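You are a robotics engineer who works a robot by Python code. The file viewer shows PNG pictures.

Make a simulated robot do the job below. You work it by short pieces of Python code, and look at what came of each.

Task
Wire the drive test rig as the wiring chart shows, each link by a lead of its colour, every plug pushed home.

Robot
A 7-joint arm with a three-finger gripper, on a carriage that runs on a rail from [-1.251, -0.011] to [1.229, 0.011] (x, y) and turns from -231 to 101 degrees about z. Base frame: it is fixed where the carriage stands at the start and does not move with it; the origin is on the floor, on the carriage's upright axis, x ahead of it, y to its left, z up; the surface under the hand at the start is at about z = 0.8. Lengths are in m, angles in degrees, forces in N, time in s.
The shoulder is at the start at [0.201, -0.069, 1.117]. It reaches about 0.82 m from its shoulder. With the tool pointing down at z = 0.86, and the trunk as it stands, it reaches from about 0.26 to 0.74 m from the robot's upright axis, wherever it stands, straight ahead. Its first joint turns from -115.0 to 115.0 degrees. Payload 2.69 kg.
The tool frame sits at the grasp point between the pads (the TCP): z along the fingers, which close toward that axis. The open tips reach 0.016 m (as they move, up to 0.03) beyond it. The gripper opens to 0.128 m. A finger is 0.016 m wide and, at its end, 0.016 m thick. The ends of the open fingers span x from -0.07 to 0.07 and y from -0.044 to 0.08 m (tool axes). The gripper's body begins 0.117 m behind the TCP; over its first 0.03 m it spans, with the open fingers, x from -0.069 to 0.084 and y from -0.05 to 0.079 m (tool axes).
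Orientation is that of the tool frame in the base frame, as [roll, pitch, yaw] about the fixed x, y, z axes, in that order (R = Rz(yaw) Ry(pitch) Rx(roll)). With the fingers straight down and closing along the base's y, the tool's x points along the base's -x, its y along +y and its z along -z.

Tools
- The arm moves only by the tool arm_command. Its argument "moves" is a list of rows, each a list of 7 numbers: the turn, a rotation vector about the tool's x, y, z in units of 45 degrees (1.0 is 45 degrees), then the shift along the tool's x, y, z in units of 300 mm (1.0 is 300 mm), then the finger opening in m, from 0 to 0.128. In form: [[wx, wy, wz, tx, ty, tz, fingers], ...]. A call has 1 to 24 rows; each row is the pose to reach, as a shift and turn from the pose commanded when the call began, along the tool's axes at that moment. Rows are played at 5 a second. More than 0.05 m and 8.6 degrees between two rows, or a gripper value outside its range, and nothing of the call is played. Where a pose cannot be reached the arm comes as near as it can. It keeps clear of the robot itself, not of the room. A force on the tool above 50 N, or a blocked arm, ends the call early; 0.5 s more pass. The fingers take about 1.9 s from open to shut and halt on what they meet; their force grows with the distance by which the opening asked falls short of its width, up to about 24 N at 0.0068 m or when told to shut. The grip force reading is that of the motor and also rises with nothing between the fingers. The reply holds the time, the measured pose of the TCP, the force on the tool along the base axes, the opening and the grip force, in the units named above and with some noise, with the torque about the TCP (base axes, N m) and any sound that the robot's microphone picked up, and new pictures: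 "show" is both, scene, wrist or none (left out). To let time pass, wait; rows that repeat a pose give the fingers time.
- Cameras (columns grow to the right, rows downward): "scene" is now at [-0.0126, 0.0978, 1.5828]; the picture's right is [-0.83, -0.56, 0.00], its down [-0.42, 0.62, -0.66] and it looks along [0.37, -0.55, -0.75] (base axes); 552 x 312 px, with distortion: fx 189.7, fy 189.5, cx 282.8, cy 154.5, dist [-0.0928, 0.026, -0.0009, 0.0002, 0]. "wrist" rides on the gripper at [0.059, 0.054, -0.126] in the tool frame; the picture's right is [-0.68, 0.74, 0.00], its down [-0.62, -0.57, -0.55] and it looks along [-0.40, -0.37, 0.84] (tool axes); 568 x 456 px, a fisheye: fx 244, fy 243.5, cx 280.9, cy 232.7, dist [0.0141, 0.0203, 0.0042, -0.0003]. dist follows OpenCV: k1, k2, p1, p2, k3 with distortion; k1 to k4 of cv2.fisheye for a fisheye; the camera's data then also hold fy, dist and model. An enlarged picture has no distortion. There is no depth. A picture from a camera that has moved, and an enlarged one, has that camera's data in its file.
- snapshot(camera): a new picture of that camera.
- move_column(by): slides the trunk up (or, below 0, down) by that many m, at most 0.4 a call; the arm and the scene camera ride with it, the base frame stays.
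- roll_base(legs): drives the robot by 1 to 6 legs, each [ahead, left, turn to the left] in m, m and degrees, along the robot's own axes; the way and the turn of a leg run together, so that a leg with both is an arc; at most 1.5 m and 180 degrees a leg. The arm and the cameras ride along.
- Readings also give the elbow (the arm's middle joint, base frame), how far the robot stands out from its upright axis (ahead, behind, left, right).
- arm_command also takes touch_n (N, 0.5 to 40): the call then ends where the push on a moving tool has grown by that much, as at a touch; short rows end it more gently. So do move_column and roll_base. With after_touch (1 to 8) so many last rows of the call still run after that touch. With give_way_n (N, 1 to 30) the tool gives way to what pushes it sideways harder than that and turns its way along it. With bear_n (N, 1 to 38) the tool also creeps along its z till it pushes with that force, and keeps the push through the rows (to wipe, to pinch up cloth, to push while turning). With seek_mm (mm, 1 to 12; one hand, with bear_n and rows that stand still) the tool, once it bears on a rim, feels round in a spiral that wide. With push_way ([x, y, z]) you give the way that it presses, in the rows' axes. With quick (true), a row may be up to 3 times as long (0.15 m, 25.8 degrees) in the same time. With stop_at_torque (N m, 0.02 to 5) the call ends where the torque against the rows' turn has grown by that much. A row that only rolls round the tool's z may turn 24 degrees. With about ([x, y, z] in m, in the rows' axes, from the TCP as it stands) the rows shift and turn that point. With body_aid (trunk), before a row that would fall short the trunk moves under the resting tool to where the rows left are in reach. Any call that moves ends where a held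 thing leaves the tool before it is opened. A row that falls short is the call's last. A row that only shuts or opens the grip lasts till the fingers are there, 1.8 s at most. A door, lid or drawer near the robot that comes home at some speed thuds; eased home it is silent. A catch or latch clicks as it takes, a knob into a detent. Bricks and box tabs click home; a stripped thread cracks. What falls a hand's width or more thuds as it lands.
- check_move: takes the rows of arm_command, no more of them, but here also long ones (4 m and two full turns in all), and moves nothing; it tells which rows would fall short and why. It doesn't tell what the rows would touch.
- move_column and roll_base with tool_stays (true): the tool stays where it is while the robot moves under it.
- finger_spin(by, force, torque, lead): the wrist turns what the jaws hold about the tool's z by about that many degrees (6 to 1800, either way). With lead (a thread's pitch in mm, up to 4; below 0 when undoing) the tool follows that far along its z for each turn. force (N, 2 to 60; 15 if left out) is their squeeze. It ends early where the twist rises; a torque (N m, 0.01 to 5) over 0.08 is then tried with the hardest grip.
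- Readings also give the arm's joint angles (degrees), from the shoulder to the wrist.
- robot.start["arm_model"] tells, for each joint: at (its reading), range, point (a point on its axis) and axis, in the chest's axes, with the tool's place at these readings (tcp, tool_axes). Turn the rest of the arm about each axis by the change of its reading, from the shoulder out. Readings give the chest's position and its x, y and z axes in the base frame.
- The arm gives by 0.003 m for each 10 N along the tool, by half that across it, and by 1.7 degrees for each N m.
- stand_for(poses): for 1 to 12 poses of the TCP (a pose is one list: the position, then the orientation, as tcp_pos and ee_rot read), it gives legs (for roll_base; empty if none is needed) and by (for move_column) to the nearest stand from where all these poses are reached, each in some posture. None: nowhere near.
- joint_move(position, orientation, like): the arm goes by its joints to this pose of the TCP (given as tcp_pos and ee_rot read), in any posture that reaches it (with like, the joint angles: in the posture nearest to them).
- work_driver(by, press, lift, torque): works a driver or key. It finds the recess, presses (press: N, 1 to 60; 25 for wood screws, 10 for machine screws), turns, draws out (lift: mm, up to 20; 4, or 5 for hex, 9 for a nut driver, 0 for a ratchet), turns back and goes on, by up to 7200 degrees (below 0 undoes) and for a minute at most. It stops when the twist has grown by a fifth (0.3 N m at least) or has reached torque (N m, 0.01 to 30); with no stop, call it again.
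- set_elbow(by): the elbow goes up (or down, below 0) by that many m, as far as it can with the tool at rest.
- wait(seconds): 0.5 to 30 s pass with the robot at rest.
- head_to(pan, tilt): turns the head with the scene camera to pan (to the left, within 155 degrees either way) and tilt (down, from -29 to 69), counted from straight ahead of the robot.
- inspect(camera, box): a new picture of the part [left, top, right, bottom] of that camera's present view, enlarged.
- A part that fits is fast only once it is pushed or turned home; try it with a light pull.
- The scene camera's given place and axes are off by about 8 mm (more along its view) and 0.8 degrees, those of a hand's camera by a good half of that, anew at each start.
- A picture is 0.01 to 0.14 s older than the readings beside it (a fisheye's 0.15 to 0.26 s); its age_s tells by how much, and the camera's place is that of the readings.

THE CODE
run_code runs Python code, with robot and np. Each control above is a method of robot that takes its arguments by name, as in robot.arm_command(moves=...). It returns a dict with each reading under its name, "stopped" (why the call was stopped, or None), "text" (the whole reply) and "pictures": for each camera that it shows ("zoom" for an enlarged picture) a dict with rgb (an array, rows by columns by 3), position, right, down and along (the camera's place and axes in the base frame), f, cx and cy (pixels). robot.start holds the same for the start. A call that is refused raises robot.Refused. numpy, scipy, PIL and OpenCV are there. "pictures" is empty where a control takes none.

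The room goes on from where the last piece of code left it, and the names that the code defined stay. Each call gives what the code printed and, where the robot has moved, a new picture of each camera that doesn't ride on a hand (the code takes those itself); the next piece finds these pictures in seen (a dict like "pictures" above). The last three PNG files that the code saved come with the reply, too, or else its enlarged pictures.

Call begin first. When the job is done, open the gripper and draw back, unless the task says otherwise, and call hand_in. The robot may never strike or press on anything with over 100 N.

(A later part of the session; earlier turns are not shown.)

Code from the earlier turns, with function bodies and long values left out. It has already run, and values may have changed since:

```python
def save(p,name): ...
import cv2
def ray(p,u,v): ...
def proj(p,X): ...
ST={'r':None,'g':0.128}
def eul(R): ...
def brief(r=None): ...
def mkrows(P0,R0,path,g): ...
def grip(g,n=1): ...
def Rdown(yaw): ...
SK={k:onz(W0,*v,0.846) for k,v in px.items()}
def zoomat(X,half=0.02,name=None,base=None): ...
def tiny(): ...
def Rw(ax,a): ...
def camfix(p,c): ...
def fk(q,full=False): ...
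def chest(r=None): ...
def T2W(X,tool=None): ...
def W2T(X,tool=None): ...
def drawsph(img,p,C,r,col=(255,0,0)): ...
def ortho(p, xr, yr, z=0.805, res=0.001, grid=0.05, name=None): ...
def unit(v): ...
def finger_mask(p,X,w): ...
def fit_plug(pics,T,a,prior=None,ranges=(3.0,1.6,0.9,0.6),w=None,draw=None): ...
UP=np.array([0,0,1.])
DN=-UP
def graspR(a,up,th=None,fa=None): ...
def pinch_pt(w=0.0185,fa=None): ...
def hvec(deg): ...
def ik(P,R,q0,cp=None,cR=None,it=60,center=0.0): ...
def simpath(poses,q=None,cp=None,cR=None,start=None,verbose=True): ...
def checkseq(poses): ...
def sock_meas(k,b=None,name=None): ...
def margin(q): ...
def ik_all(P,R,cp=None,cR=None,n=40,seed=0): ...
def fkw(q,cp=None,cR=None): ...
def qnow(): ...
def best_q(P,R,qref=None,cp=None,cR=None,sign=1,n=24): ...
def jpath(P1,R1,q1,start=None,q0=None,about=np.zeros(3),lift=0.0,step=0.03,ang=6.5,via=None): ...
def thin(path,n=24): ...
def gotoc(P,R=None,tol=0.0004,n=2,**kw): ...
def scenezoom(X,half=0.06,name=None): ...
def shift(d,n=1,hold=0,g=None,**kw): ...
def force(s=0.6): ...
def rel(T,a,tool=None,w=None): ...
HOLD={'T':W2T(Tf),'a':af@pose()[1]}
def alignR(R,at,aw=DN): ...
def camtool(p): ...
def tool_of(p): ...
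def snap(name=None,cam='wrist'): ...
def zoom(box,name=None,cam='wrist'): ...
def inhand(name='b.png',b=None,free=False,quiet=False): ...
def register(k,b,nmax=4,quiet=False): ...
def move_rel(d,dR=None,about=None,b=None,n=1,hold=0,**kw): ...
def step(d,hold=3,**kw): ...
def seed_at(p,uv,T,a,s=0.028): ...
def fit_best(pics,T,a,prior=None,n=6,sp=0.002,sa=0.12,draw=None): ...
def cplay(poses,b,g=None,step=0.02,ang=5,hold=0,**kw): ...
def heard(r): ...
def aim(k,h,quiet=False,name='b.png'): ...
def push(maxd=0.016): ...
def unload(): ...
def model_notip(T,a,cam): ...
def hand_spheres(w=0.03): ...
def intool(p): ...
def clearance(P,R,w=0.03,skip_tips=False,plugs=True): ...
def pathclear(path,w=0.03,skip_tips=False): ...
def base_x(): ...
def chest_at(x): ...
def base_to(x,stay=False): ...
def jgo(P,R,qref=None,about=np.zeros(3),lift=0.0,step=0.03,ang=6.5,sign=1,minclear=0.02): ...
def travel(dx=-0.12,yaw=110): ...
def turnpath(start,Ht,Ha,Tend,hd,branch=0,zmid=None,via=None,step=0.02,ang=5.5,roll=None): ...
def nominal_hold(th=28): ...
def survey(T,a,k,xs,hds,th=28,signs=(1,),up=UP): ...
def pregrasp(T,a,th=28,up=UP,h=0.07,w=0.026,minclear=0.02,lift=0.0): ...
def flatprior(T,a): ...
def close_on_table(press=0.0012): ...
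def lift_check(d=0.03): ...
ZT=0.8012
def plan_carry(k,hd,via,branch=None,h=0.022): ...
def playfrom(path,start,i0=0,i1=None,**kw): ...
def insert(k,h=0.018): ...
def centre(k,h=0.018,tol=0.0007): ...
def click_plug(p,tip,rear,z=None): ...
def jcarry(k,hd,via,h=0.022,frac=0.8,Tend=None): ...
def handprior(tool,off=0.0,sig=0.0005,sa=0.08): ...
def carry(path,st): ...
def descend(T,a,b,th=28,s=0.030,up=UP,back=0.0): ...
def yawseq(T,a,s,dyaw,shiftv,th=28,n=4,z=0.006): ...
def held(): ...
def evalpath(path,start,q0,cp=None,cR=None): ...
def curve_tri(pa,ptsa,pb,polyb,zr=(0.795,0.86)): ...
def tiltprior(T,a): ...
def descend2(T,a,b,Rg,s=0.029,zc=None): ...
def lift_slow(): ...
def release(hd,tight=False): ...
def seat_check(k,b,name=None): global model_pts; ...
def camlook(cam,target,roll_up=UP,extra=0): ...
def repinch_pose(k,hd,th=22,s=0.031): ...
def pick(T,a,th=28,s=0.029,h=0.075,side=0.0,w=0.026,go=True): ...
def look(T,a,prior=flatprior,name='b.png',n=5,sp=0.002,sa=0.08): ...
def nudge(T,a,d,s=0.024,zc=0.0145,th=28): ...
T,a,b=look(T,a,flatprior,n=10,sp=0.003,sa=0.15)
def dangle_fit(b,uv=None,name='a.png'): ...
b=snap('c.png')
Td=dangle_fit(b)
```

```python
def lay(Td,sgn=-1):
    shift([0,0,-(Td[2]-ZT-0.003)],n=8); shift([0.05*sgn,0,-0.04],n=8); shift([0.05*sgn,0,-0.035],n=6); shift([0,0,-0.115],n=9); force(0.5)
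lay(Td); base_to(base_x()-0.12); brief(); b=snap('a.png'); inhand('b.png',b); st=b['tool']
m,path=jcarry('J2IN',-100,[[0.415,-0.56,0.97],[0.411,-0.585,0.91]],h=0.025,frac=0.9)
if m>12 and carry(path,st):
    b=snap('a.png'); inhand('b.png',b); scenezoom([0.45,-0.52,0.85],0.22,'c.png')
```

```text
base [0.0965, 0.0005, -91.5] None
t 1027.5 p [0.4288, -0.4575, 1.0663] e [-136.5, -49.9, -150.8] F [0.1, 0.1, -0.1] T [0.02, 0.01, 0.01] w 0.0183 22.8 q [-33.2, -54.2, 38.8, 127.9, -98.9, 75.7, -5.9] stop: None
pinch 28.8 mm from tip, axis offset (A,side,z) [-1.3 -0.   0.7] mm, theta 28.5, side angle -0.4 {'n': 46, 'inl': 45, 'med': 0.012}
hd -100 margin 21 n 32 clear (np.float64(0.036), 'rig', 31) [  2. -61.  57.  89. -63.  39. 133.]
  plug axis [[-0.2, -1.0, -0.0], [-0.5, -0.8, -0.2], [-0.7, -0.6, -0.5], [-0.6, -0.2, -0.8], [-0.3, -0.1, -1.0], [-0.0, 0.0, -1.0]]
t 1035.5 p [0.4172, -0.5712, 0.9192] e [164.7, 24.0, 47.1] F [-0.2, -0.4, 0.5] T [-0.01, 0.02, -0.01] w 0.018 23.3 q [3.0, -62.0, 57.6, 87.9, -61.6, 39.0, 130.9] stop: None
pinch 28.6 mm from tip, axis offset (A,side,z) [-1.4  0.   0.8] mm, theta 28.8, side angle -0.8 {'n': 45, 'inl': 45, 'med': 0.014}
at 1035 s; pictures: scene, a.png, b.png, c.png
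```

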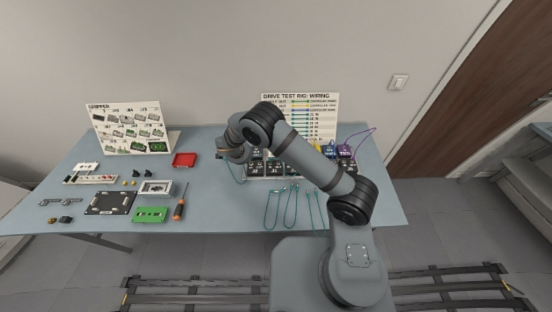

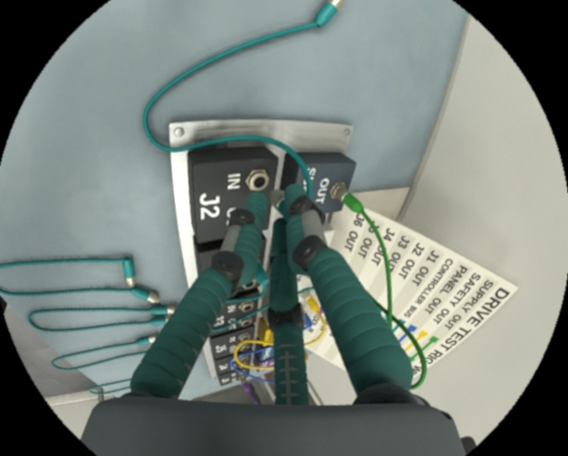

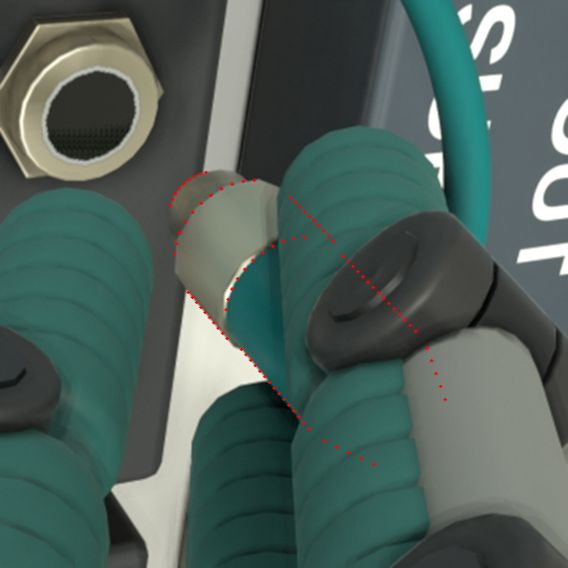

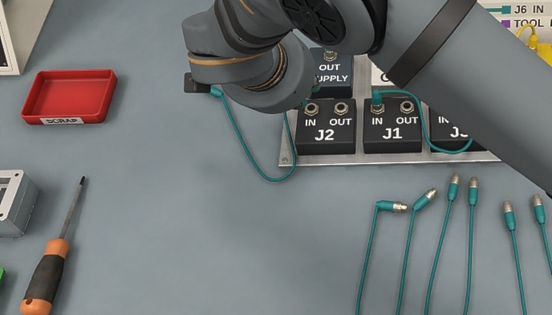

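```python
if insert('J2IN'):
    release(-100); move_rel([0.03,0.0,0.05],n=4); force(); b=snap('a.png'); ortho(b,(0.3,0.8),(-0.8,-0.35),z=0.808,name='c.png')
```

```text
pinch 28.5 mm from tip, axis offset (A,side,z) [-1.4  0.   0.7] mm, theta 28.8, side angle -0.8 {'n': 45, 'inl': 45, 'med': 0.016}
reg ['J2IN', 'J3OUT', 'J5IN', 'J5OUT'] d [-0.77  1.37  1.24] res 1.3
tip error mm [ 2.27 -2.02  7.55] tilt [-0.2  0.8] {'n': 45, 'inl': 45, 'med': 0.016}
tip error mm [-0.87  0.63  0.4 ] tilt [-0.1  0.6] {'n': 45, 'inl': 45, 'med': 0.018}
tip error mm [-1.09 -0.55  0.  ] tilt [-0.2  0.7] {'n': 45, 'inl': 45, 'med': 0.02}
tip error mm [ 0.41 -0.57  0.05] tilt [-0.2  0.7] {'n': 45, 'inl': 45, 'med': 0.017}
tip error mm [ 0.12  0.18 -0.35] tilt [-0.2  0.6] {'n': 45, 'inl': 45, 'med': 0.014}
touch stopped in row 11: [-0.3, -1.0, 1.1]
push [-0.9, 1.3, 11.3] [-0.28, 0.08, -0.02] [] 
   10 [-1.05, 0.97, 8.91] [-0.17, 0.08, -0.03] 0.018 ['heard: snap']
   12 [-0.15, 0.39, 11.07] [-0.25, 0.04, -0.05] 0.018 []
   14 [-1.73, 0.59, 16.18] [-0.26, 0.1, -0.03] 0.018 []
unloaded [ 0.5  0.2 -0.5]
pull [-0.03, 0.39, -2.77]
t 1060.0 p [0.425, -0.5161, 0.9536] e [164.6, 23.8, 46.4] F [-0.8, -0.3, -0.2] T [0.0, -0.01, -0.01] w 0.034 0.0 q [4.7, -71.5, 50.3, 94.5, -59.6, 43.6, 133.9] stop: None
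at 1062 s; pictures: scene, b.png, a.png, c.png
```

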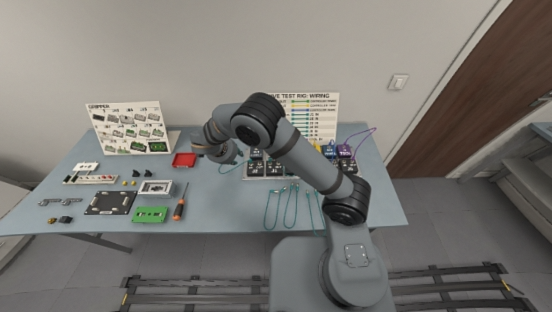

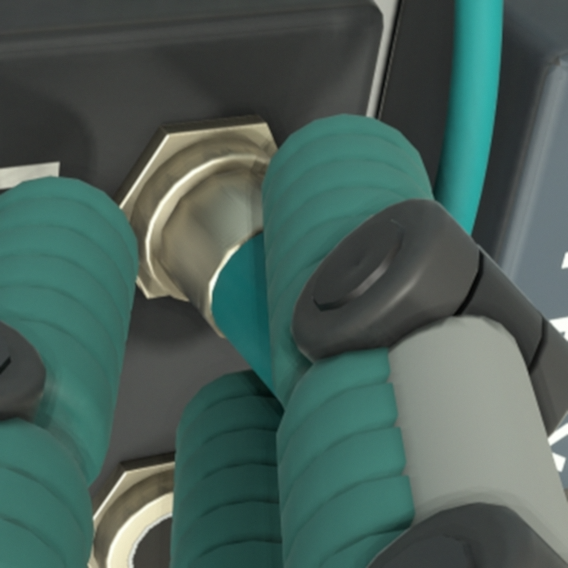

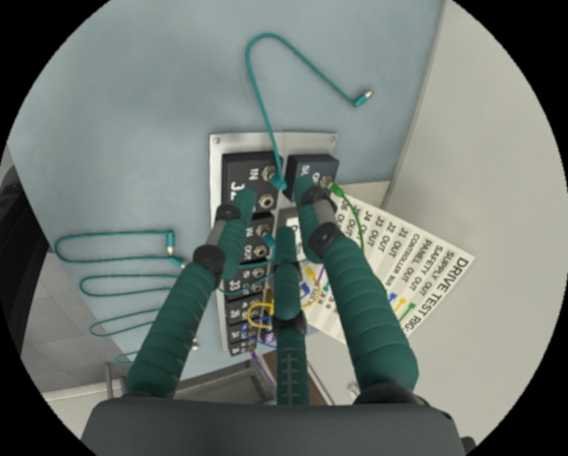

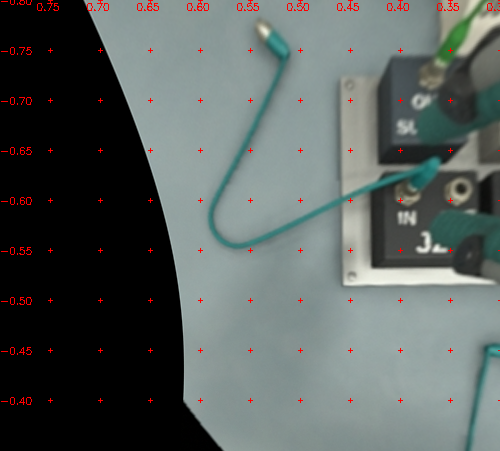

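```python
import inspect as _ins
names=[n for n,v in list(globals().items()) if callable(v) and getattr(v,'__module__',None) in (None,'__main__',globals().get('__name__')) and not n.startswith('_')]
print(names)
b=snap('b.png')
brief()
```

```text
['save', 'camR', 'ray', 'onz', 'proj', 'tri', 'zoom', 'upd', 'pose', 'eul', 'brief', 'mkrows', 'interp', 'play', 'goto', 'grip', 'check', 'snap', 'Rdown', 'zoomat', 'find_socket', 'collect', 'tiny', 'Rw', 'camfix', 'fk', 'chest', 'T2W', 'W2T', 'drawsph', 'ortho', 'unit', 'model_pts', 'finger_mask', 'fit_plug', 'flatprior', 'graspR', 'pinch_pt', 'hvec', 'ik', 'simpath', 'checkseq', 'sock_meas', 'margin', 'ik_all', 'fkw', 'qnow', 'best_q', 'jpath', 'thin', 'gotoc', 'scenezoom', 'shift', 'force', 'rel', 'handprior', 'inhand', 'alignR', 'camtool', 'tool_of', 'register', 'move_rel', 'aim', 'step', 'jgo', 'seed_at', 'fit_best', 'cplay', 'heard', 'centre', 'push', 'unload', 'model_notip', 'hp', 'release', 'hand_spheres', 'intool', 'clearance', 'pathclear', 'base_x', 'chest_at', 'base_to', 'travel', 'turnpath', 'evalpath', 'nominal_hold', 'survey', 'pregrasp', 'look', 'descend', 'close_on_table', 'lift_check', 'plan_carry', 'playfrom', 'insert', 'click_plug', 'jcarry', 'carry', 'yawseq', 'held', 'curve_tri', 'tiltprior', 'descend2', 'lift_slow', 'seat_check', 'camlook', 'repinch_pose', 'pick', 'nudge', 'dangle_fit', 'lay']
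save (p, name)
camR (p)
ray (p, u, v)
onz (p, u, v, z)
proj (p, X)
tri (obs)
zoom (box, name=None, cam='wrist')
upd (r)
pose (r=None)
eul (R)
brief (r=None)
mkrows (P0, R0, path, g)
interp (P0, R0, P1, R1, step=0.03, ang=6, nmin=1)
play (path, g=None, **kw)
goto (P=None, R=None, g=None, step=0.03, ang=6, **kw)
grip (g, n=1)
check (P, R, g=None)
snap (name=None, cam='wrist')
Rdown (yaw)
zoomat (X, half=0.02, name=None, base=None)
find_socket (z, X, rad=0.005)
collect (keys=None, maxd=0.48)
tiny ()
Rw (ax, a)
camfix (p, c)
fk (q, full=False)
chest (r=None)
T2W (X, tool=None)
W2T (X, tool=None)
drawsph (img, p, C, r, col=(255, 0, 0))
ortho (p, xr, yr, z=0.805, res=0.001, grid=0.05, name=None)
unit (v)
model_pts (T, a, cam)
finger_mask (p, X, w)
fit_plug (pics, T, a, prior=None, ranges=(3.0, 1.6, 0.9, 0.6), w=None, draw=None)
flatprior (T, a)
graspR (a, up, th=None, fa=None)
pinch_pt (w=0.0185, fa=None)
hvec (deg)
ik (P, R, q0, cp=None, cR=None, it=60, center=0.0)
simpath (poses, q=None, cp=None, cR=None, start=None, verbose=True)
checkseq (poses)
sock_meas (k, b=None, name=None)
margin (q)
ik_all (P, R, cp=None, cR=None, n=40, seed=0)
fkw (q, cp=None, cR=None)
qnow ()
best_q (P, R, qref=None, cp=None, cR=None, sign=1, n=24)
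jpath (P1, R1, q1, start=None, q0=None, about=array([0., 0., 0.]), lift=0.0, step=0.03, ang=6.5, via=None)
thin (path, n=24)
gotoc (P, R=None, tol=0.0004, n=2, **kw)
scenezoom (X, half=0.06, name=None)
shift (d, n=1, hold=0, g=None, **kw)
force (s=0.6)
rel (T, a, tool=None, w=None)
handprior (tool, off=0.0, sig=0.0005, sa=0.08)
inhand (name='b.png', b=None, free=False, quiet=False)
alignR (R, at, aw=array([-0., -0., -1.]))
camtool (p)
tool_of (p)
register (k, b, nmax=4, quiet=False)
move_rel (d, dR=None, about=None, b=None, n=1, hold=0, **kw)
aim (k, h, quiet=False, name='b.png')
step (d, hold=3, **kw)
jgo (P, R, qref=None, about=array([0., 0., 0.]), lift=0.0, step=0.03, ang=6.5, sign=1, minclear=0.02)
seed_at (p, uv, T, a, s=0.028)
fit_best (pics, T, a, prior=None, n=6, sp=0.002, sa=0.12, draw=None)
cplay (poses, b, g=None, step=0.02, ang=5, hold=0, **kw)
heard (r)
centre (k, h=0.018, tol=0.0007)
push (maxd=0.016)
unload ()
model_notip (T, a, cam)
hp (T, a)
release (hd, tight=False)
hand_spheres (w=0.03)
intool (p)
clearance (P, R, w=0.03, skip_tips=False, plugs=True)
pathclear (path, w=0.03, skip_tips=False)
base_x ()
chest_at (x)
base_to (x, stay=False)
travel (dx=-0.12, yaw=110)
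turnpath (start, Ht, Ha, Tend, hd, branch=0, zmid=None, via=None, step=0.02, ang=5.5, roll=None)
evalpath (path, start, q0, cp=None, cR=None)
nominal_hold (th=28)
survey (T, a, k, xs, hds, th=28, signs=(1,), up=array([0., 0., 1.]))
pregrasp (T, a, th=28, up=array([0., 0., 1.]), h=0.07, w=0.026, minclear=0.02, lift=0.0)
look (T, a, prior=<function flatprior at 0x7f7180e811c0>, name='b.png', n=5, sp=0.002, sa=0.08)
descend (T, a, b, th=28, s=0.03, up=array([0., 0., 1.]), back=0.0)
close_on_table (press=0.0012)
lift_check (d=0.03)
plan_carry (k, hd, via, branch=None, h=0.022)
playfrom (path, start, i0=0, i1=None, **kw)
insert (k, h=0.018)
click_plug (p, tip, rear, z=None)
jcarry (k, hd, via, h=0.022, frac=0.8, Tend=None)
carry (path, st)
yawseq (T, a, s, dyaw, shiftv, th=28, n=4, z=0.006)
held ()
curve_tri (pa, ptsa, pb, polyb, zr=(0.795, 0.86))
tiltprior (T, a)
descend2 (T, a, b, Rg, s=0.029, zc=None)
lift_slow ()
seat_check (k, b, name=None)
camlook (cam, target, roll_up=array([0., 0., 1.]), extra=0)
repinch_pose (k, hd, th=22, s=0.031)
nudge (T, a, d, s=0.024, zc=0.0145, th=28)
dangle_fit (b, uv=None, name='a.png')
lay (Td, sgn=-1)
t 1061.7 p [0.4546, -0.5158, 1.0057] e [164.6, 23.8, 46.4] F [0.4, -0.2, -0.1] T [0.03, 0.0, 0.0] w 0.034 0.2 q [-2.3, -65.1, 44.8, 90.5, -54.2, 52.0, 121.9] stop: None
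at 1062 s; pictures: b.png
```

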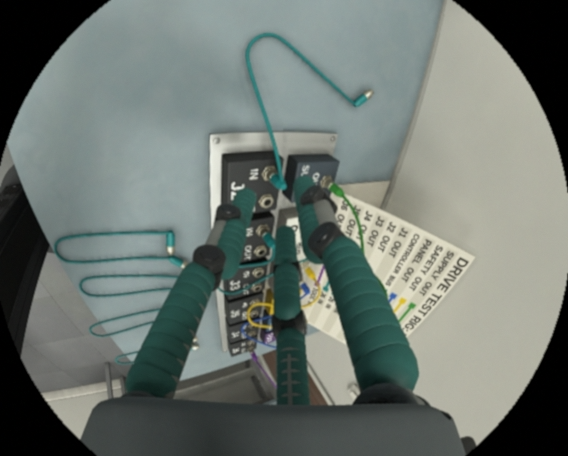

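```python
s=snap('s.png',cam='scene')
scenezoom([0.15,-0.55,0.85],0.3,'a.png')
T,a=click_plug(b,(371,91),(355,105))
T,a,b=look(T,a,flatprior,n=6,sp=0.003)
for th in (28,34,40,45):
    Rg=graspR(a,UP,th); Pg=T-a*0.029-Rg@pinch_pt(0.026); print(th,clearance(Pg,Rg,0.026,True))
```

```text
plug [ 0.5428 -0.7779  0.8079] [ 0.6959 -0.718   0.0158] {'n': 95, 'inl': 93, 'med': 0.036} moved [-0.9 -2.3 -0.6]
28 (np.float64(-0.026), 'rig')
34 (np.float64(-0.012592191626422198), 'rig')
40 (np.float64(0.0018541193681235416), 'plugs')
45 (np.float64(0.010769185572726958), 'plugs')
at 1062 s; pictures: s.png, a.png, b.png
```

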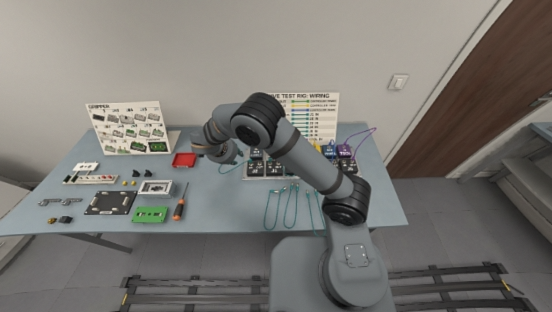

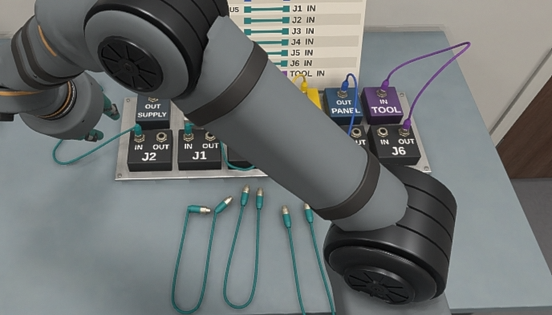

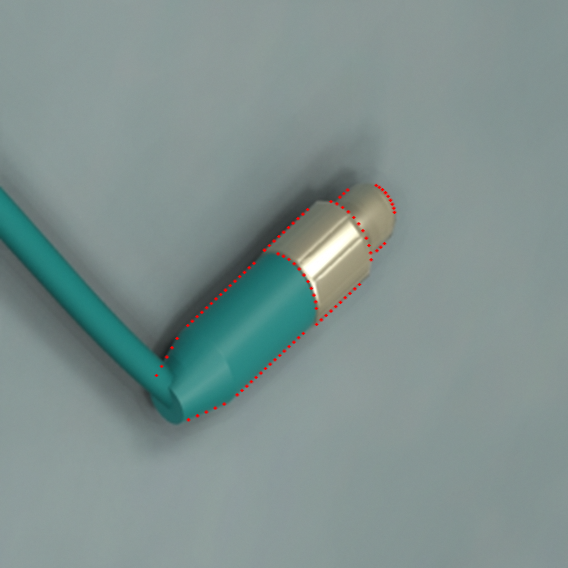

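```python
T2free=(T.copy(),a.copy())
grip(0.128)
jgo([0.27,-0.52,1.05],Rw([1,0,0],22)@Rdown(132)); force(0.6)
b=snap('b.png'); ortho(b,(-0.15,0.6),(-0.85,-0.25),z=0.87,res=0.0008,name='a.png'); brief()
zoomat([0.22,-0.6,0.87],0.13,'c.png',b); bA=b
```

```text
jgo n 17 q [  0. -26.  45.  74. -21.  97. -51.] err 0.0001 margin 44 clear (np.float64(0.103), 'plugs', 5) ymin -0.52
t 1067.6 p [0.2707, -0.5197, 1.0489] e [165.1, -15.8, 134.4] F [0.6, -0.3, -0.3] T [-0.01, 0.0, 0.0] w 0.128 0.0 q [0.2, -25.7, 44.5, 75.3, -20.5, 96.1, -50.3] stop: None
at 1068 s; pictures: scene, b.png, a.png, c.png
```

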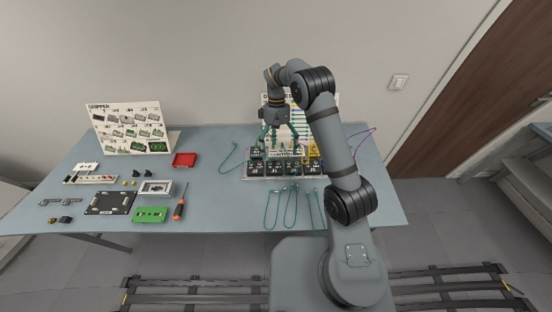

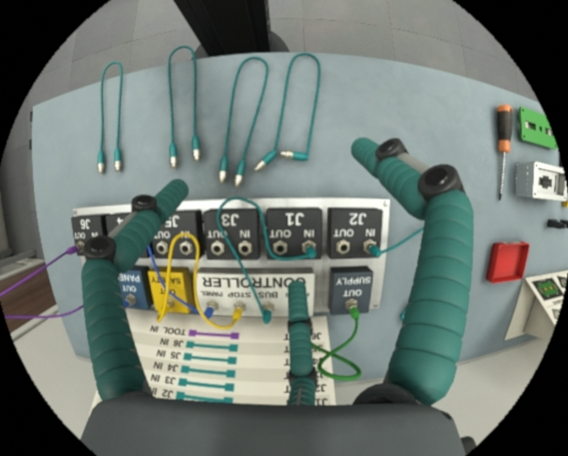

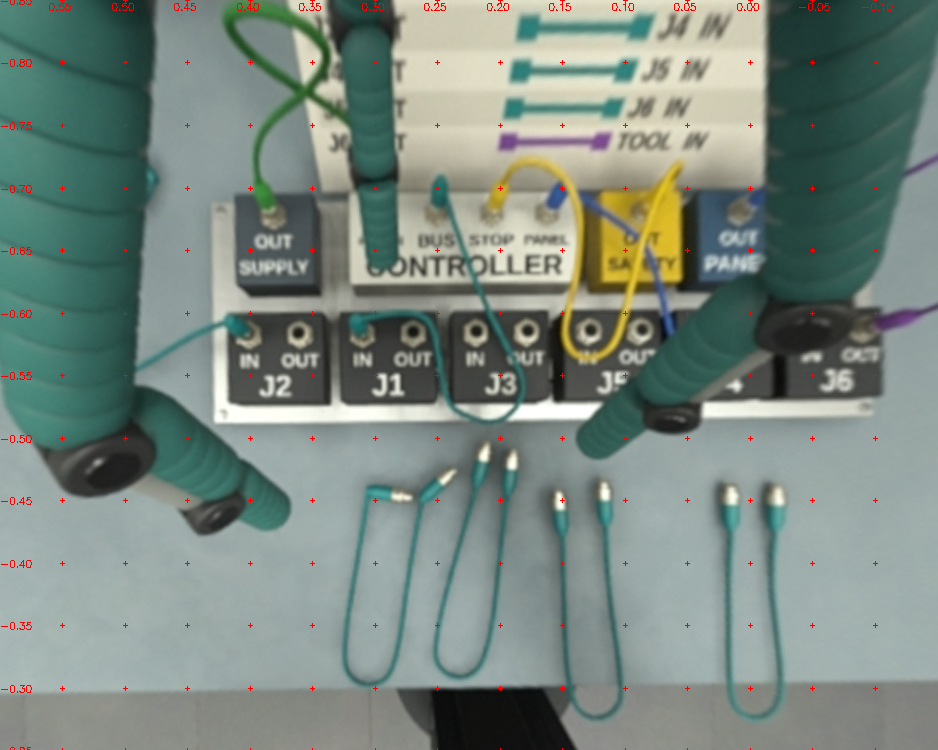

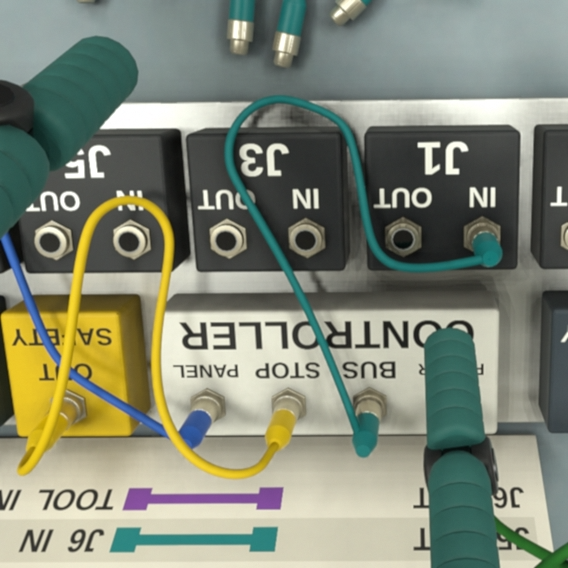

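```python
T,a=T2free
survey(np.array([0.56,-0.76,0.808]),hvec(-90),'J1OUT',[0.0,0.05,0.1,0.15],[-80,-100,-120,-135])
for th in (45,50):
    seq=yawseq(T,unit([a[0],a[1],0]),0.029,-45,[0.03,0.02,0],th=th)
    print(th,[ (np.round(clearance(P,R,0.026,True)[0],3)) for P,R in seq])
    q=best_q(seq[0][0]+UP*0.07,seq[0][1]); print(np.round(q),margin(q))
    qs,w=simpath(seq,q=q,start=(seq[0][0]+UP*0.07,seq[0][1]),verbose=False); print(w,np.round(qs[-1]),min(margin(x) for x in qs))
```

```text
0.0 no pick
0.05 no pick
0.1 1 [ -24.  -34.   97.   35. -102.   56.  -43.] 33 [(-120, -1, -210, 1, [-54.0, 85.0, 92.0])]
0.15 1 [ -14.  -43.   89.   54. -114.   56.  -26.] 46 []
45 [np.float64(0.014), np.float64(0.006), np.float64(0.039), np.float64(0.044), np.float64(0.044)]
[  11.  -51.   88.   32.   10.   18. -172.] 0.0
0.01031749486534289 [-39.  -9. 104.  13. -64.  48. -81.] 0.0
50 [np.float64(0.025), np.float64(0.02), np.float64(0.046), np.float64(0.049), np.float64(0.049)]
[-12. -23.  77.  52.  29.  15. 166.] 4.72740534067826
0.5048411204819115 [-46.   1. 103.  12. -56.  48. 172.] -2.4795801210579445
at 1068 s; pictures: none, as the robot has not moved
```

```python
aa=unit([a[0],a[1],0])
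for x in (0.2,0.3,0.4,0.5,0.6,0.7,0.8,0.9):
    cp,cR=chest_at(x)
    seq=yawseq(T,aa,0.029,-45,[0.03,0.04,0],th=48)
    st=(seq[0][0]+UP*0.07,seq[0][1]); sg=np.sign(x-0.5)
    q=best_q(*st,qref=np.array([15*sg,50*sg,70,90,0,70,0.]),cp=cp,cR=cR,n=12)
    if q is None: print(x,'none'); continue
    m,qs=evalpath(seq,st,q,cp,cR); print(x,np.round(q),m,np.round(qs[-1]))
survey(np.array([0.55,-0.72,0.808]),hvec(-90),'J1OUT',[0.1,0.15,0.7,0.75,0.8],[-50,-70,-90,-120,-135])
```

```text
0.2 [-10. -13.  68.  80. 111.  19.  72.] -9 [-89.  64. 103.  13. 154. -34.  89.]
0.3 [ -1. -13.  65.  88. 109.  27.  61.] 0 [-99.  86.  99.  23. 159. -22.  71.]
0.4 [  8. -12.  64.  91.  97.  32.  60.] -99 [-96.  94.  88.  48. 164.  -2.  48.]
0.5 [ 1. 12. 65. 86. 74. 41. 65.] 2 [-40.  45.  72. 102. 162.  41.  20.]
0.6 [13.  8. 69. 75. 58. 48. 73.] 15 [-27.  44.  72. 103. 149.  42.  22.]
0.7 [11. 22. 81. 46. 34. 66. 82.] 17 [-44.  78.  80.  71. 101.  27.  66.]
0.8 none
0.9 none
0.1 1 [ -15.  -49.   92.   47. -106.   60.  -34.] 45 []
0.15 1 [ -15.  -46.   84.   70. -121.   61.  -15.] 43 [(-90, 0, 180, 4, [-160.0, 33.0, -158.0])]
0.7 1 [-11.  48.  76. 115. 120.  83.  -1.] 32 [(-50, 1, 220, 1, [6.0, 84.0, -97.0])]
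0.75 1 [ -2.  44.  76. 111. 117.  79.   3.] 36 [(-70, 1, 200, 3, [15.0, 66.0, -80.0])]
0.8 1 [  6.  39.  76. 106. 114.  74.   8.] 41 [(-90, 0, 180, 3, [19.0, 52.0, -59.0])]
at 1068 s; pictures: none, as the robot has not moved
```

```python
grip(0.026)
jgo([base_x()+0.12,-0.45,1.06],Rw([1,0,0],10)@Rdown(110))
base_to(0.66); brief()
seq=yawseq(T,aa,0.029,-45,[0.03,0.04,0],th=48)
st=(seq[0][0]+UP*0.07,seq[0][1])
q=best_q(*st); m,qs=evalpath(seq,st,q); print(np.round(q),m,np.round(qs[-1]))
if m>10:
    pregrasp(T,aa,th=48,h=0.075); T,a,b=look(T,a,tiltprior,n=6,sp=0.003); brief(); save(b,'a.png')
```

```text
jgo n 4 q [  9. -38.  20. 114. -12.  65. -13.] err 0.0 margin 33 clear (np.float64(0.155), 'plugs', 0) ymin -0.501
base [0.6552, 0.0038, -91.5] None
t 1074.4 p [0.7738, -0.446, 1.0607] e [176.4, -9.7, 110.2] F [-0.1, -0.3, 0.4] T [0.0, 0.03, 0.02] w 0.0263 0.0 q [8.6, -37.5, 20.0, 113.8, -12.0, 65.1, -14.0] stop: None
[23.  1. 73. 66. 49. 52. 78.] 17 [ -9.  28.  71. 106. 147.  45.  20.]
jgo n 25 q [20.  5. 73. 65. 48. 53. 78.] err 0.0002 margin 34 clear (np.float64(0.074), 'table', 24) ymin -0.75
plug [ 0.5443 -0.7773  0.8088] [ 0.7022 -0.7119  0.0051] {'n': 54, 'inl': 54, 'med': 0.023} moved [1.5 0.6 1. ]
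t 1080.9 p [0.5147, -0.7501, 0.9064] e [-155.6, -35.5, -83.7] F [0.0, -0.4, -0.4] T [-0.02, -0.04, 0.0] w 0.0263 0.1 q [18.8, 7.0, 73.0, 65.0, 47.8, 53.7, 77.5] stop: None
at 1081 s; pictures: scene, b.png, a.png
```

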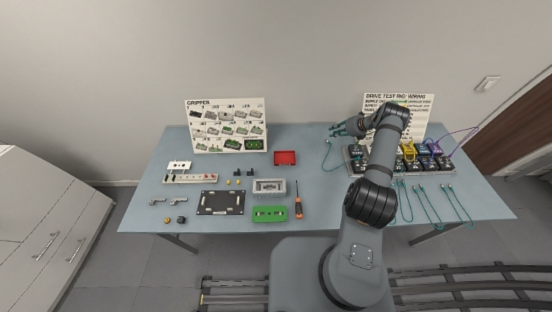

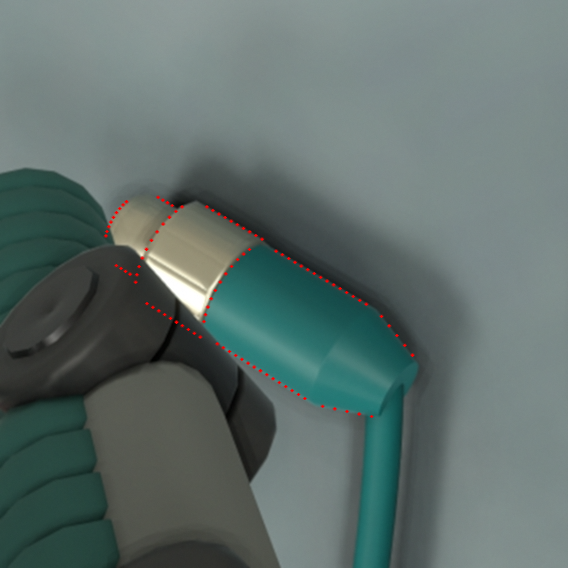

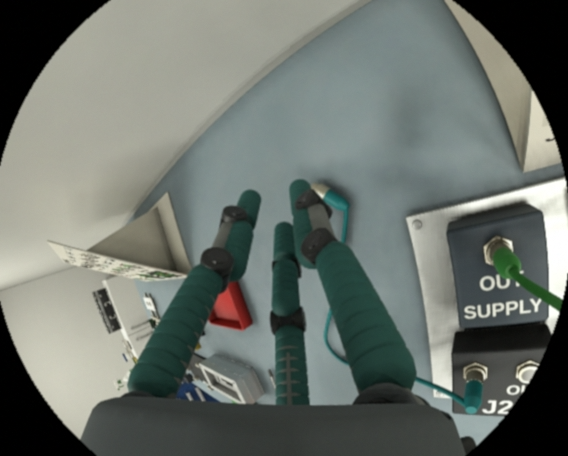

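```python
aa=unit([a[0],a[1],0]); Rg=graspR(aa,UP,48)
T=T.copy(); 
ok=descend2(T,a,b,Rg,s=0.026)
brief(); save(ST['b'],'a.png')
```

```text
touch: stopped in row 13: [-0.4, -0.3, -0.4] pinch 26.1 mm from tip, axis offset (A,side,z) [-1.1  0.4  1.2] mm, theta 47.5, side angle -0.1 {'n': 57, 'inl': 55, 'med': 0.038} pinch z 0.8106
t 1087.1 p [0.5198, -0.7534, 0.8346] e [-155.6, -35.4, -83.2] F [-0.4, -0.3, -0.4] T [-0.01, -0.01, -0.02] w 0.0263 0.2 q [19.3, 5.7, 87.0, 51.8, 48.6, 53.1, 77.0] stop: None
at 1087 s; pictures: scene, b.png, a.png
```

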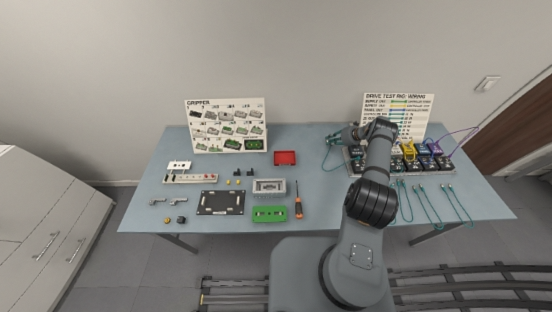

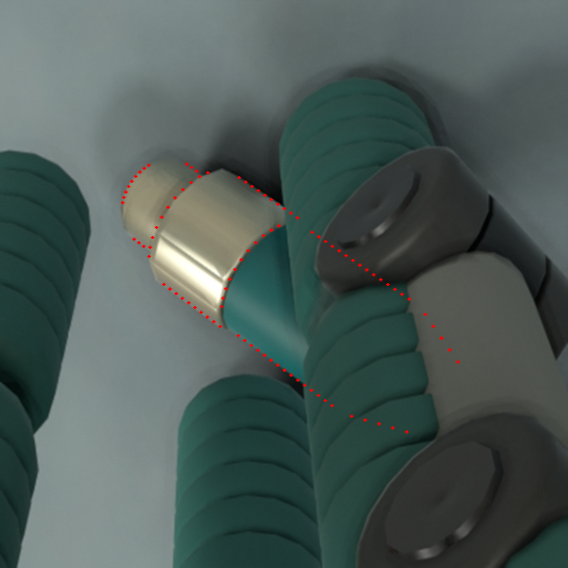

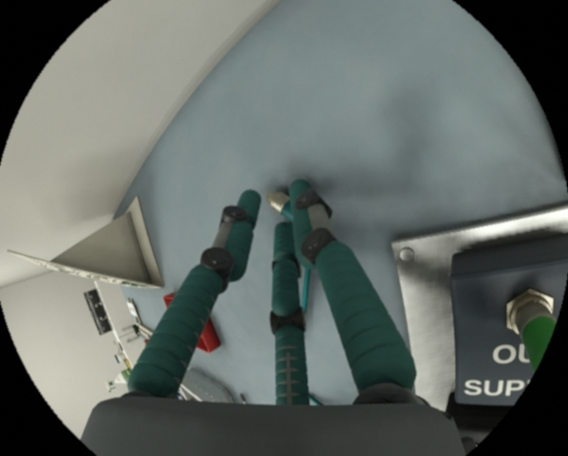

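```python
close_on_table(0.0015)
shift([0,0,0.004],n=3); shift([0,0,0.005],n=3); brief()
if held():
    b=snap(); P0,R0=b['tool']; C=T2W(pinch_pt(),b['tool'])
    seq=[]
    for k in range(1,5):
        R=Rw(UP,-44*k/4)@R0; seq.append((C+np.array([0.035,0.05,0])*k/4-R@pinch_pt(),R))
    print(pathclear(seq,0.019,True))
    cplay(seq,b); force(0.5); brief(); T,a,inf=inhand('b.png'); print(T,a); save(ST['b'],'a.png')
```

```text
closed 0.018 17.4 [-1.0, 0.8, 3.8]
t 1091.7 p [0.5217, -0.7538, 0.8404] e [-155.9, -35.4, -83.2] F [-0.1, -0.7, -0.5] T [0.03, 0.01, -0.02] w 0.018 17.8 q [18.8, 6.1, 85.5, 53.8, 49.2, 52.4, 76.7] stop: None
(np.float64(0.018), 'plugs', 0)
t 1094.9 p [0.5626, -0.7002, 0.8398] e [-156.1, -35.3, -126.9] F [0.3, 0.2, -0.4] T [0.06, 0.0, 0.04] w 0.018 17.6 q [-26.0, 51.1, 71.3, 99.9, 136.9, 39.8, 26.8] stop: None
pinch 25.5 mm from tip, axis offset (A,side,z) [-1.  -0.1  1.1] mm, theta 48.0, side angle -1.1 {'n': 32, 'inl': 32, 'med': 0.031}
[ 0.5634 -0.7348  0.816 ] [ 0.0304 -0.9995 -0.0019]
at 1095 s; pictures: scene, b.png, a.png
```

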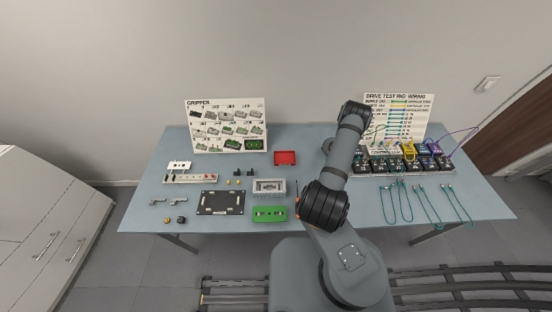

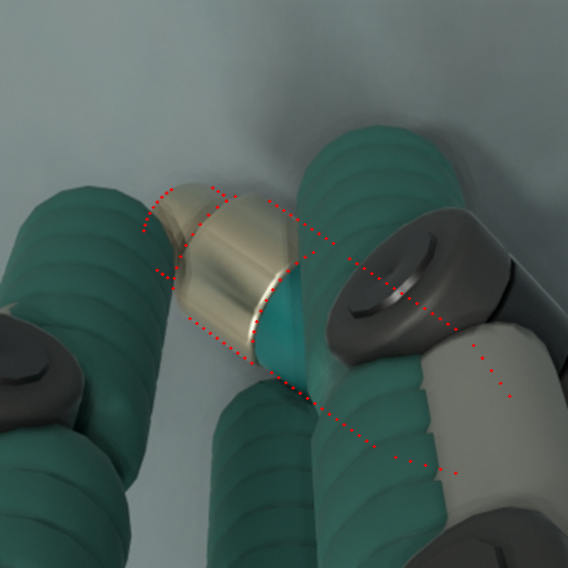

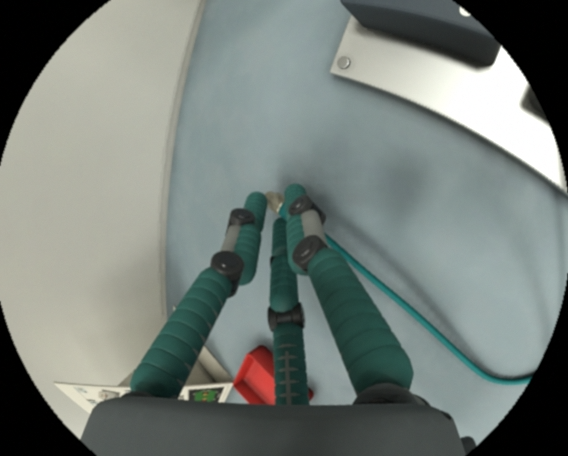

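```python
r=move_rel([0,0,-0.010],n=8,touch_n=3.0); print(r['stopped'],r['force'])
grip(0.028); force(0.5)
move_rel([0,0,0.06],n=6); force(0.5)
T0=np.array([T[0],T[1],ZT+0.0073])
T,a,b=look(T0,a,tiltprior,n=8,sp=0.003); save(b,'a.png'); brief()
```

```text
stopped in row 8: the force on the tool changed by as much as was asked; the commanded pose now lies on the row's line, as far along as the tool got [0.8, 0.4, 0.5]
plug [ 0.5658 -0.7316  0.8048] [ 0.1795 -0.8868 -0.4258] {'n': 35, 'inl': 32, 'med': 0.009} moved [ 2.4  3.1 -3.7]
t 1100.4 p [0.5631, -0.6996, 0.8929] e [-155.8, -35.3, -127.0] F [0.4, 0.6, -0.3] T [0.0, -0.01, 0.01] w 0.0282 0.0 q [-25.6, 50.5, 61.4, 106.2, 134.9, 36.3, 31.4] stop: None
at 1100 s; pictures: scene, b.png, a.png
```

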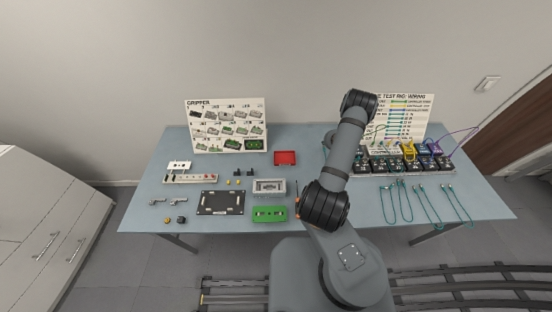

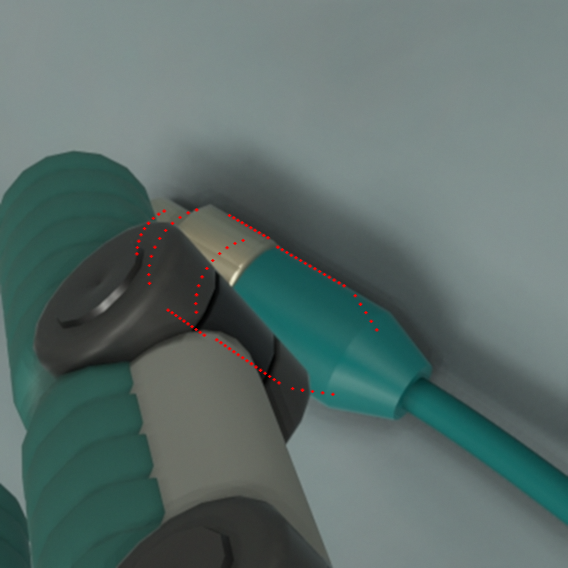

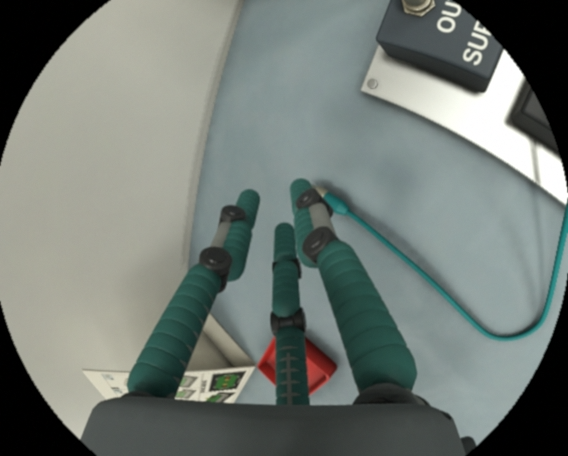

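```python
move_rel([0,0,0.04],n=2)
base_to(0.80,stay=True); brief()
T=np.array([0.563,-0.734,ZT+0.0073]); a=hvec(-88)
b=pick(T,a,th=28,s=0.029)
if b is not None: save(b,'a.png')
```

```text
base [0.7977, 0.0039, -91.3] None
t 1105.4 p [0.5635, -0.7025, 0.9321] e [-156.0, -35.2, -126.9] F [0.8, -0.6, 0.2] T [-0.01, -0.02, 0.0] w 0.0282 0.1 q [0.4, 35.1, 56.9, 100.4, 108.0, 31.3, 53.3] stop: None
jgo n 4 q [ -6.  52.  74. 100. 109.  68.  17.] err 0.0 margin 27 clear (np.float64(0.075), 'table', 3) ymin -0.698
plug [ 0.5629 -0.7334  0.8082] [ 0.0257 -0.9996  0.0119] {'n': 94, 'inl': 93, 'med': 0.028} moved [-0.1  0.6 -0.3]
touch: stopped in row 13: [0.3, -1.0, 0.6] pinch 29.7 mm from tip, axis offset (A,side,z) [-2.2 -0.5  1.2] mm, theta 28.9, side angle 0.3 {'n': 50, 'inl': 48, 'med': 0.012} pinch z 0.8104
closed 0.0179 21.6 [-0.6, 0.7, 4.3]
t 1120.9 p [0.5634, -0.6896, 0.8563] e [-136.3, -50.1, -139.6] F [0.3, 0.0, -0.2] T [-0.01, 0.01, -0.01] w 0.0179 21.4 q [-4.8, 50.3, 82.7, 93.2, 110.6, 69.9, 14.3] stop: None
pinch 28.8 mm from tip, axis offset (A,side,z) [-1.5  0.   0.8] mm, theta 28.9, side angle 0.2 {'n': 44, 'inl': 43, 'med': 0.017}
at 1121 s; pictures: scene, b.png, a.png
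```

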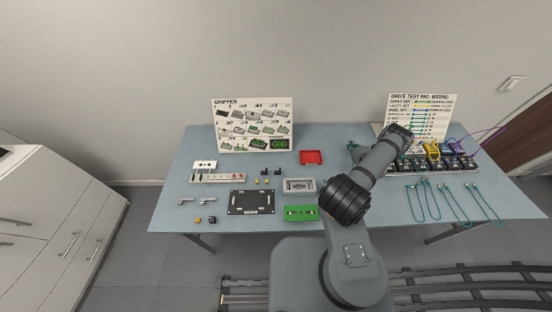

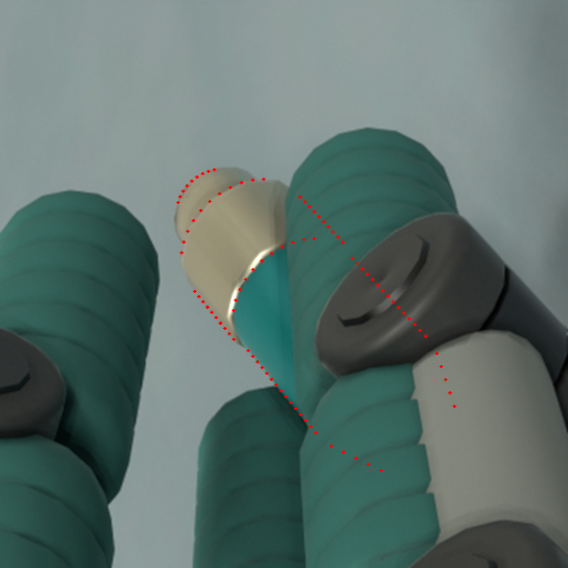

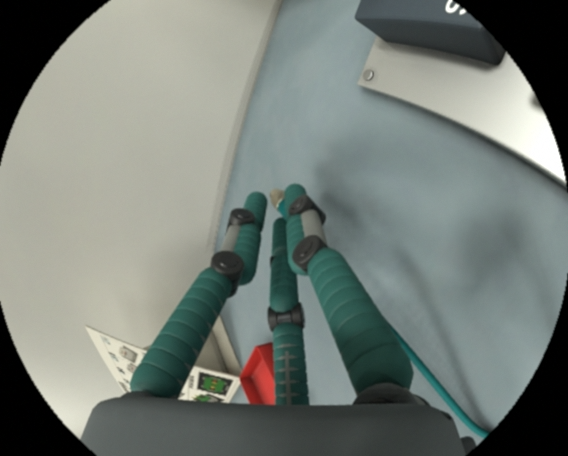

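```python
b=snap(); st=b['tool']
res=jcarry('J1OUT',-70,[[0.565,-0.66,0.93],[0.55,-0.55,0.96]],frac=0.9,Tend=[0.49,-0.50,0.93])
m,path=res
if m>12 and carry(path,st):
    b=snap('a.png'); scenezoom([0.4,-0.55,0.87],0.22,'c.png')
```

```text
hd -70 margin 42 n 35 clear (np.float64(0.035), 'table', 0) [  -8.   75.   47.   96.   29.   53. -106.]
  plug axis [[0.1, -1.0, 0.0], [0.5, -0.9, -0.1], [0.7, -0.6, -0.4], [0.6, -0.3, -0.7], [0.3, -0.1, -0.9], [0.0, -0.0, -1.0]]
t 1130.7 p [0.4853, -0.4841, 0.9778] e [164.8, 24.5, 76.8] F [-0.6, -0.1, 0.0] T [0.03, -0.01, -0.02] w 0.0179 22.1 q [-7.2, 73.9, 46.4, 96.3, 28.7, 52.4, -104.9] stop: None
at 1131 s; pictures: scene, a.png, c.png
```

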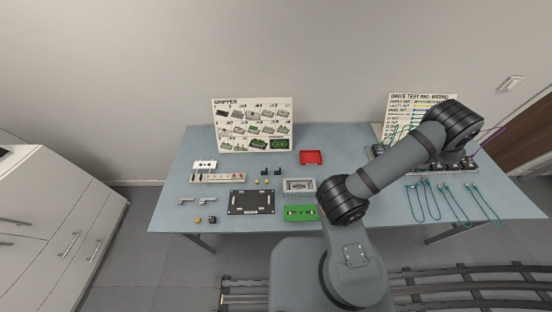

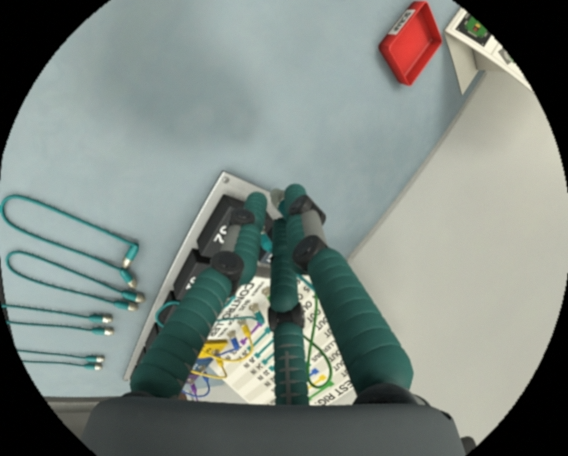

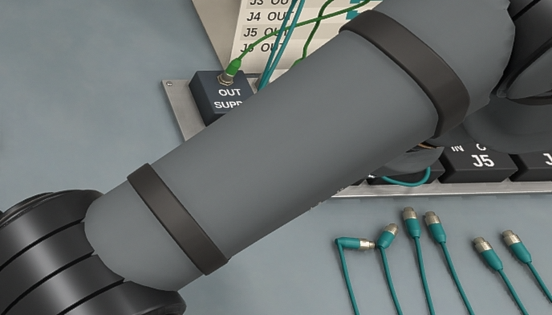

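```python
base_to(0.585); brief()
b=snap('a.png'); T,a,inf=inhand('b.png',b); print(T,a)
scenezoom([0.33,-0.6,0.92],0.2,'c.png')
```

```text
base [0.5859, 0.0088, -91.3] None
t 1133.9 p [0.2744, -0.4873, 0.9773] e [164.8, 24.5, 77.1] F [-0.5, -0.1, 0.4] T [0.02, -0.02, -0.02] w 0.0179 21.7 q [-7.3, 73.9, 46.4, 96.4, 28.8, 52.4, -104.9] stop: None
pinch 28.2 mm from tip, axis offset (A,side,z) [-1.3  0.1  0.8] mm, theta 31.1, side angle 1.5 {'n': 47, 'inl': 45, 'med': 0.029}
[ 0.2815 -0.5035  0.931 ] [ 0.0084  0.0524 -0.9986]
at 1134 s; pictures: scene, a.png, b.png, c.png
```

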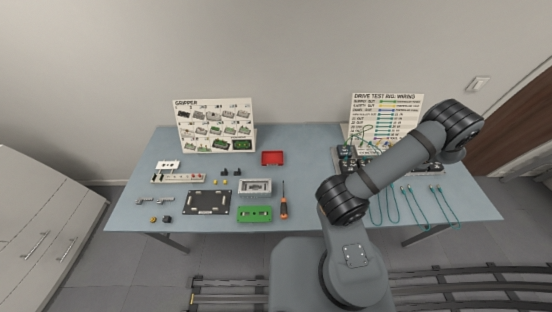

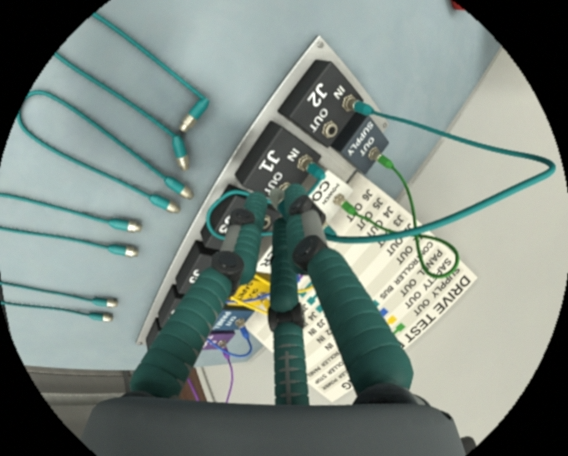

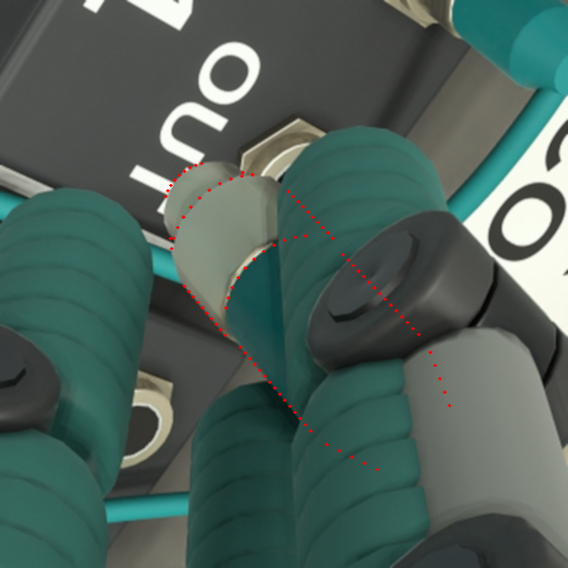

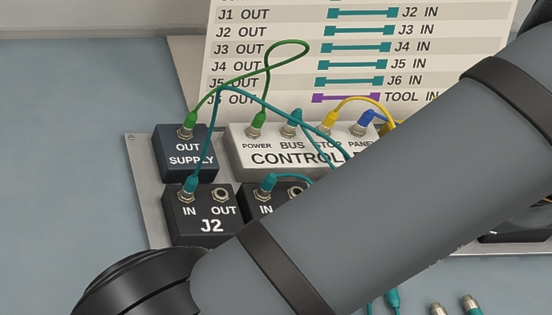

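```python
def lowin(k,d=(0.004,0.045),h=0.018,hd=None):
    b=snap(); T,a,inf=inhand(None,b,quiet=True); R=b['tool'][1]
    if hd is not None: R=graspR(DN,-hvec(hd))
    R=alignR(R,HOLD['a']); X=SK[k]
    seq=[(X+[d[0],d[1],h+0.002]-R@HOLD['T'],R),(X+[0,0,h]-R@HOLD['T'],R)]
    print([clearance(P,R_,0.018) for P,R_ in seq])
    r=cplay(seq[:1],b,step=0.012,touch_n=5)
    if r['stopped']: return False
    force(0.5); r=move_rel([-d[0],-d[1],-0.002],n=8,touch_n=5); force(0.5); brief()
    return not r['stopped']
lowin('J1OUT')
b=snap('a.png'); zoomat(SK['J1OUT']+[0,0,0.015],0.05,'b.png',b); scenezoom([0.28,-0.6,0.88],0.1,'c.png')
```

```text
[(np.float64(0.031447246467488615), 'rig'), (np.float64(0.01689531674785758), 'plugs')]
t 1140.7 p [0.2624, -0.5731, 0.9117] e [164.4, 27.3, 76.8] F [0.6, 0.1, 0.6] T [-0.02, 0.03, -0.02] w 0.0179 21.9 q [-5.2, 63.2, 62.2, 81.1, 37.7, 47.8, -102.3] stop: None
at 1141 s; pictures: scene, a.png, b.png, c.png
```

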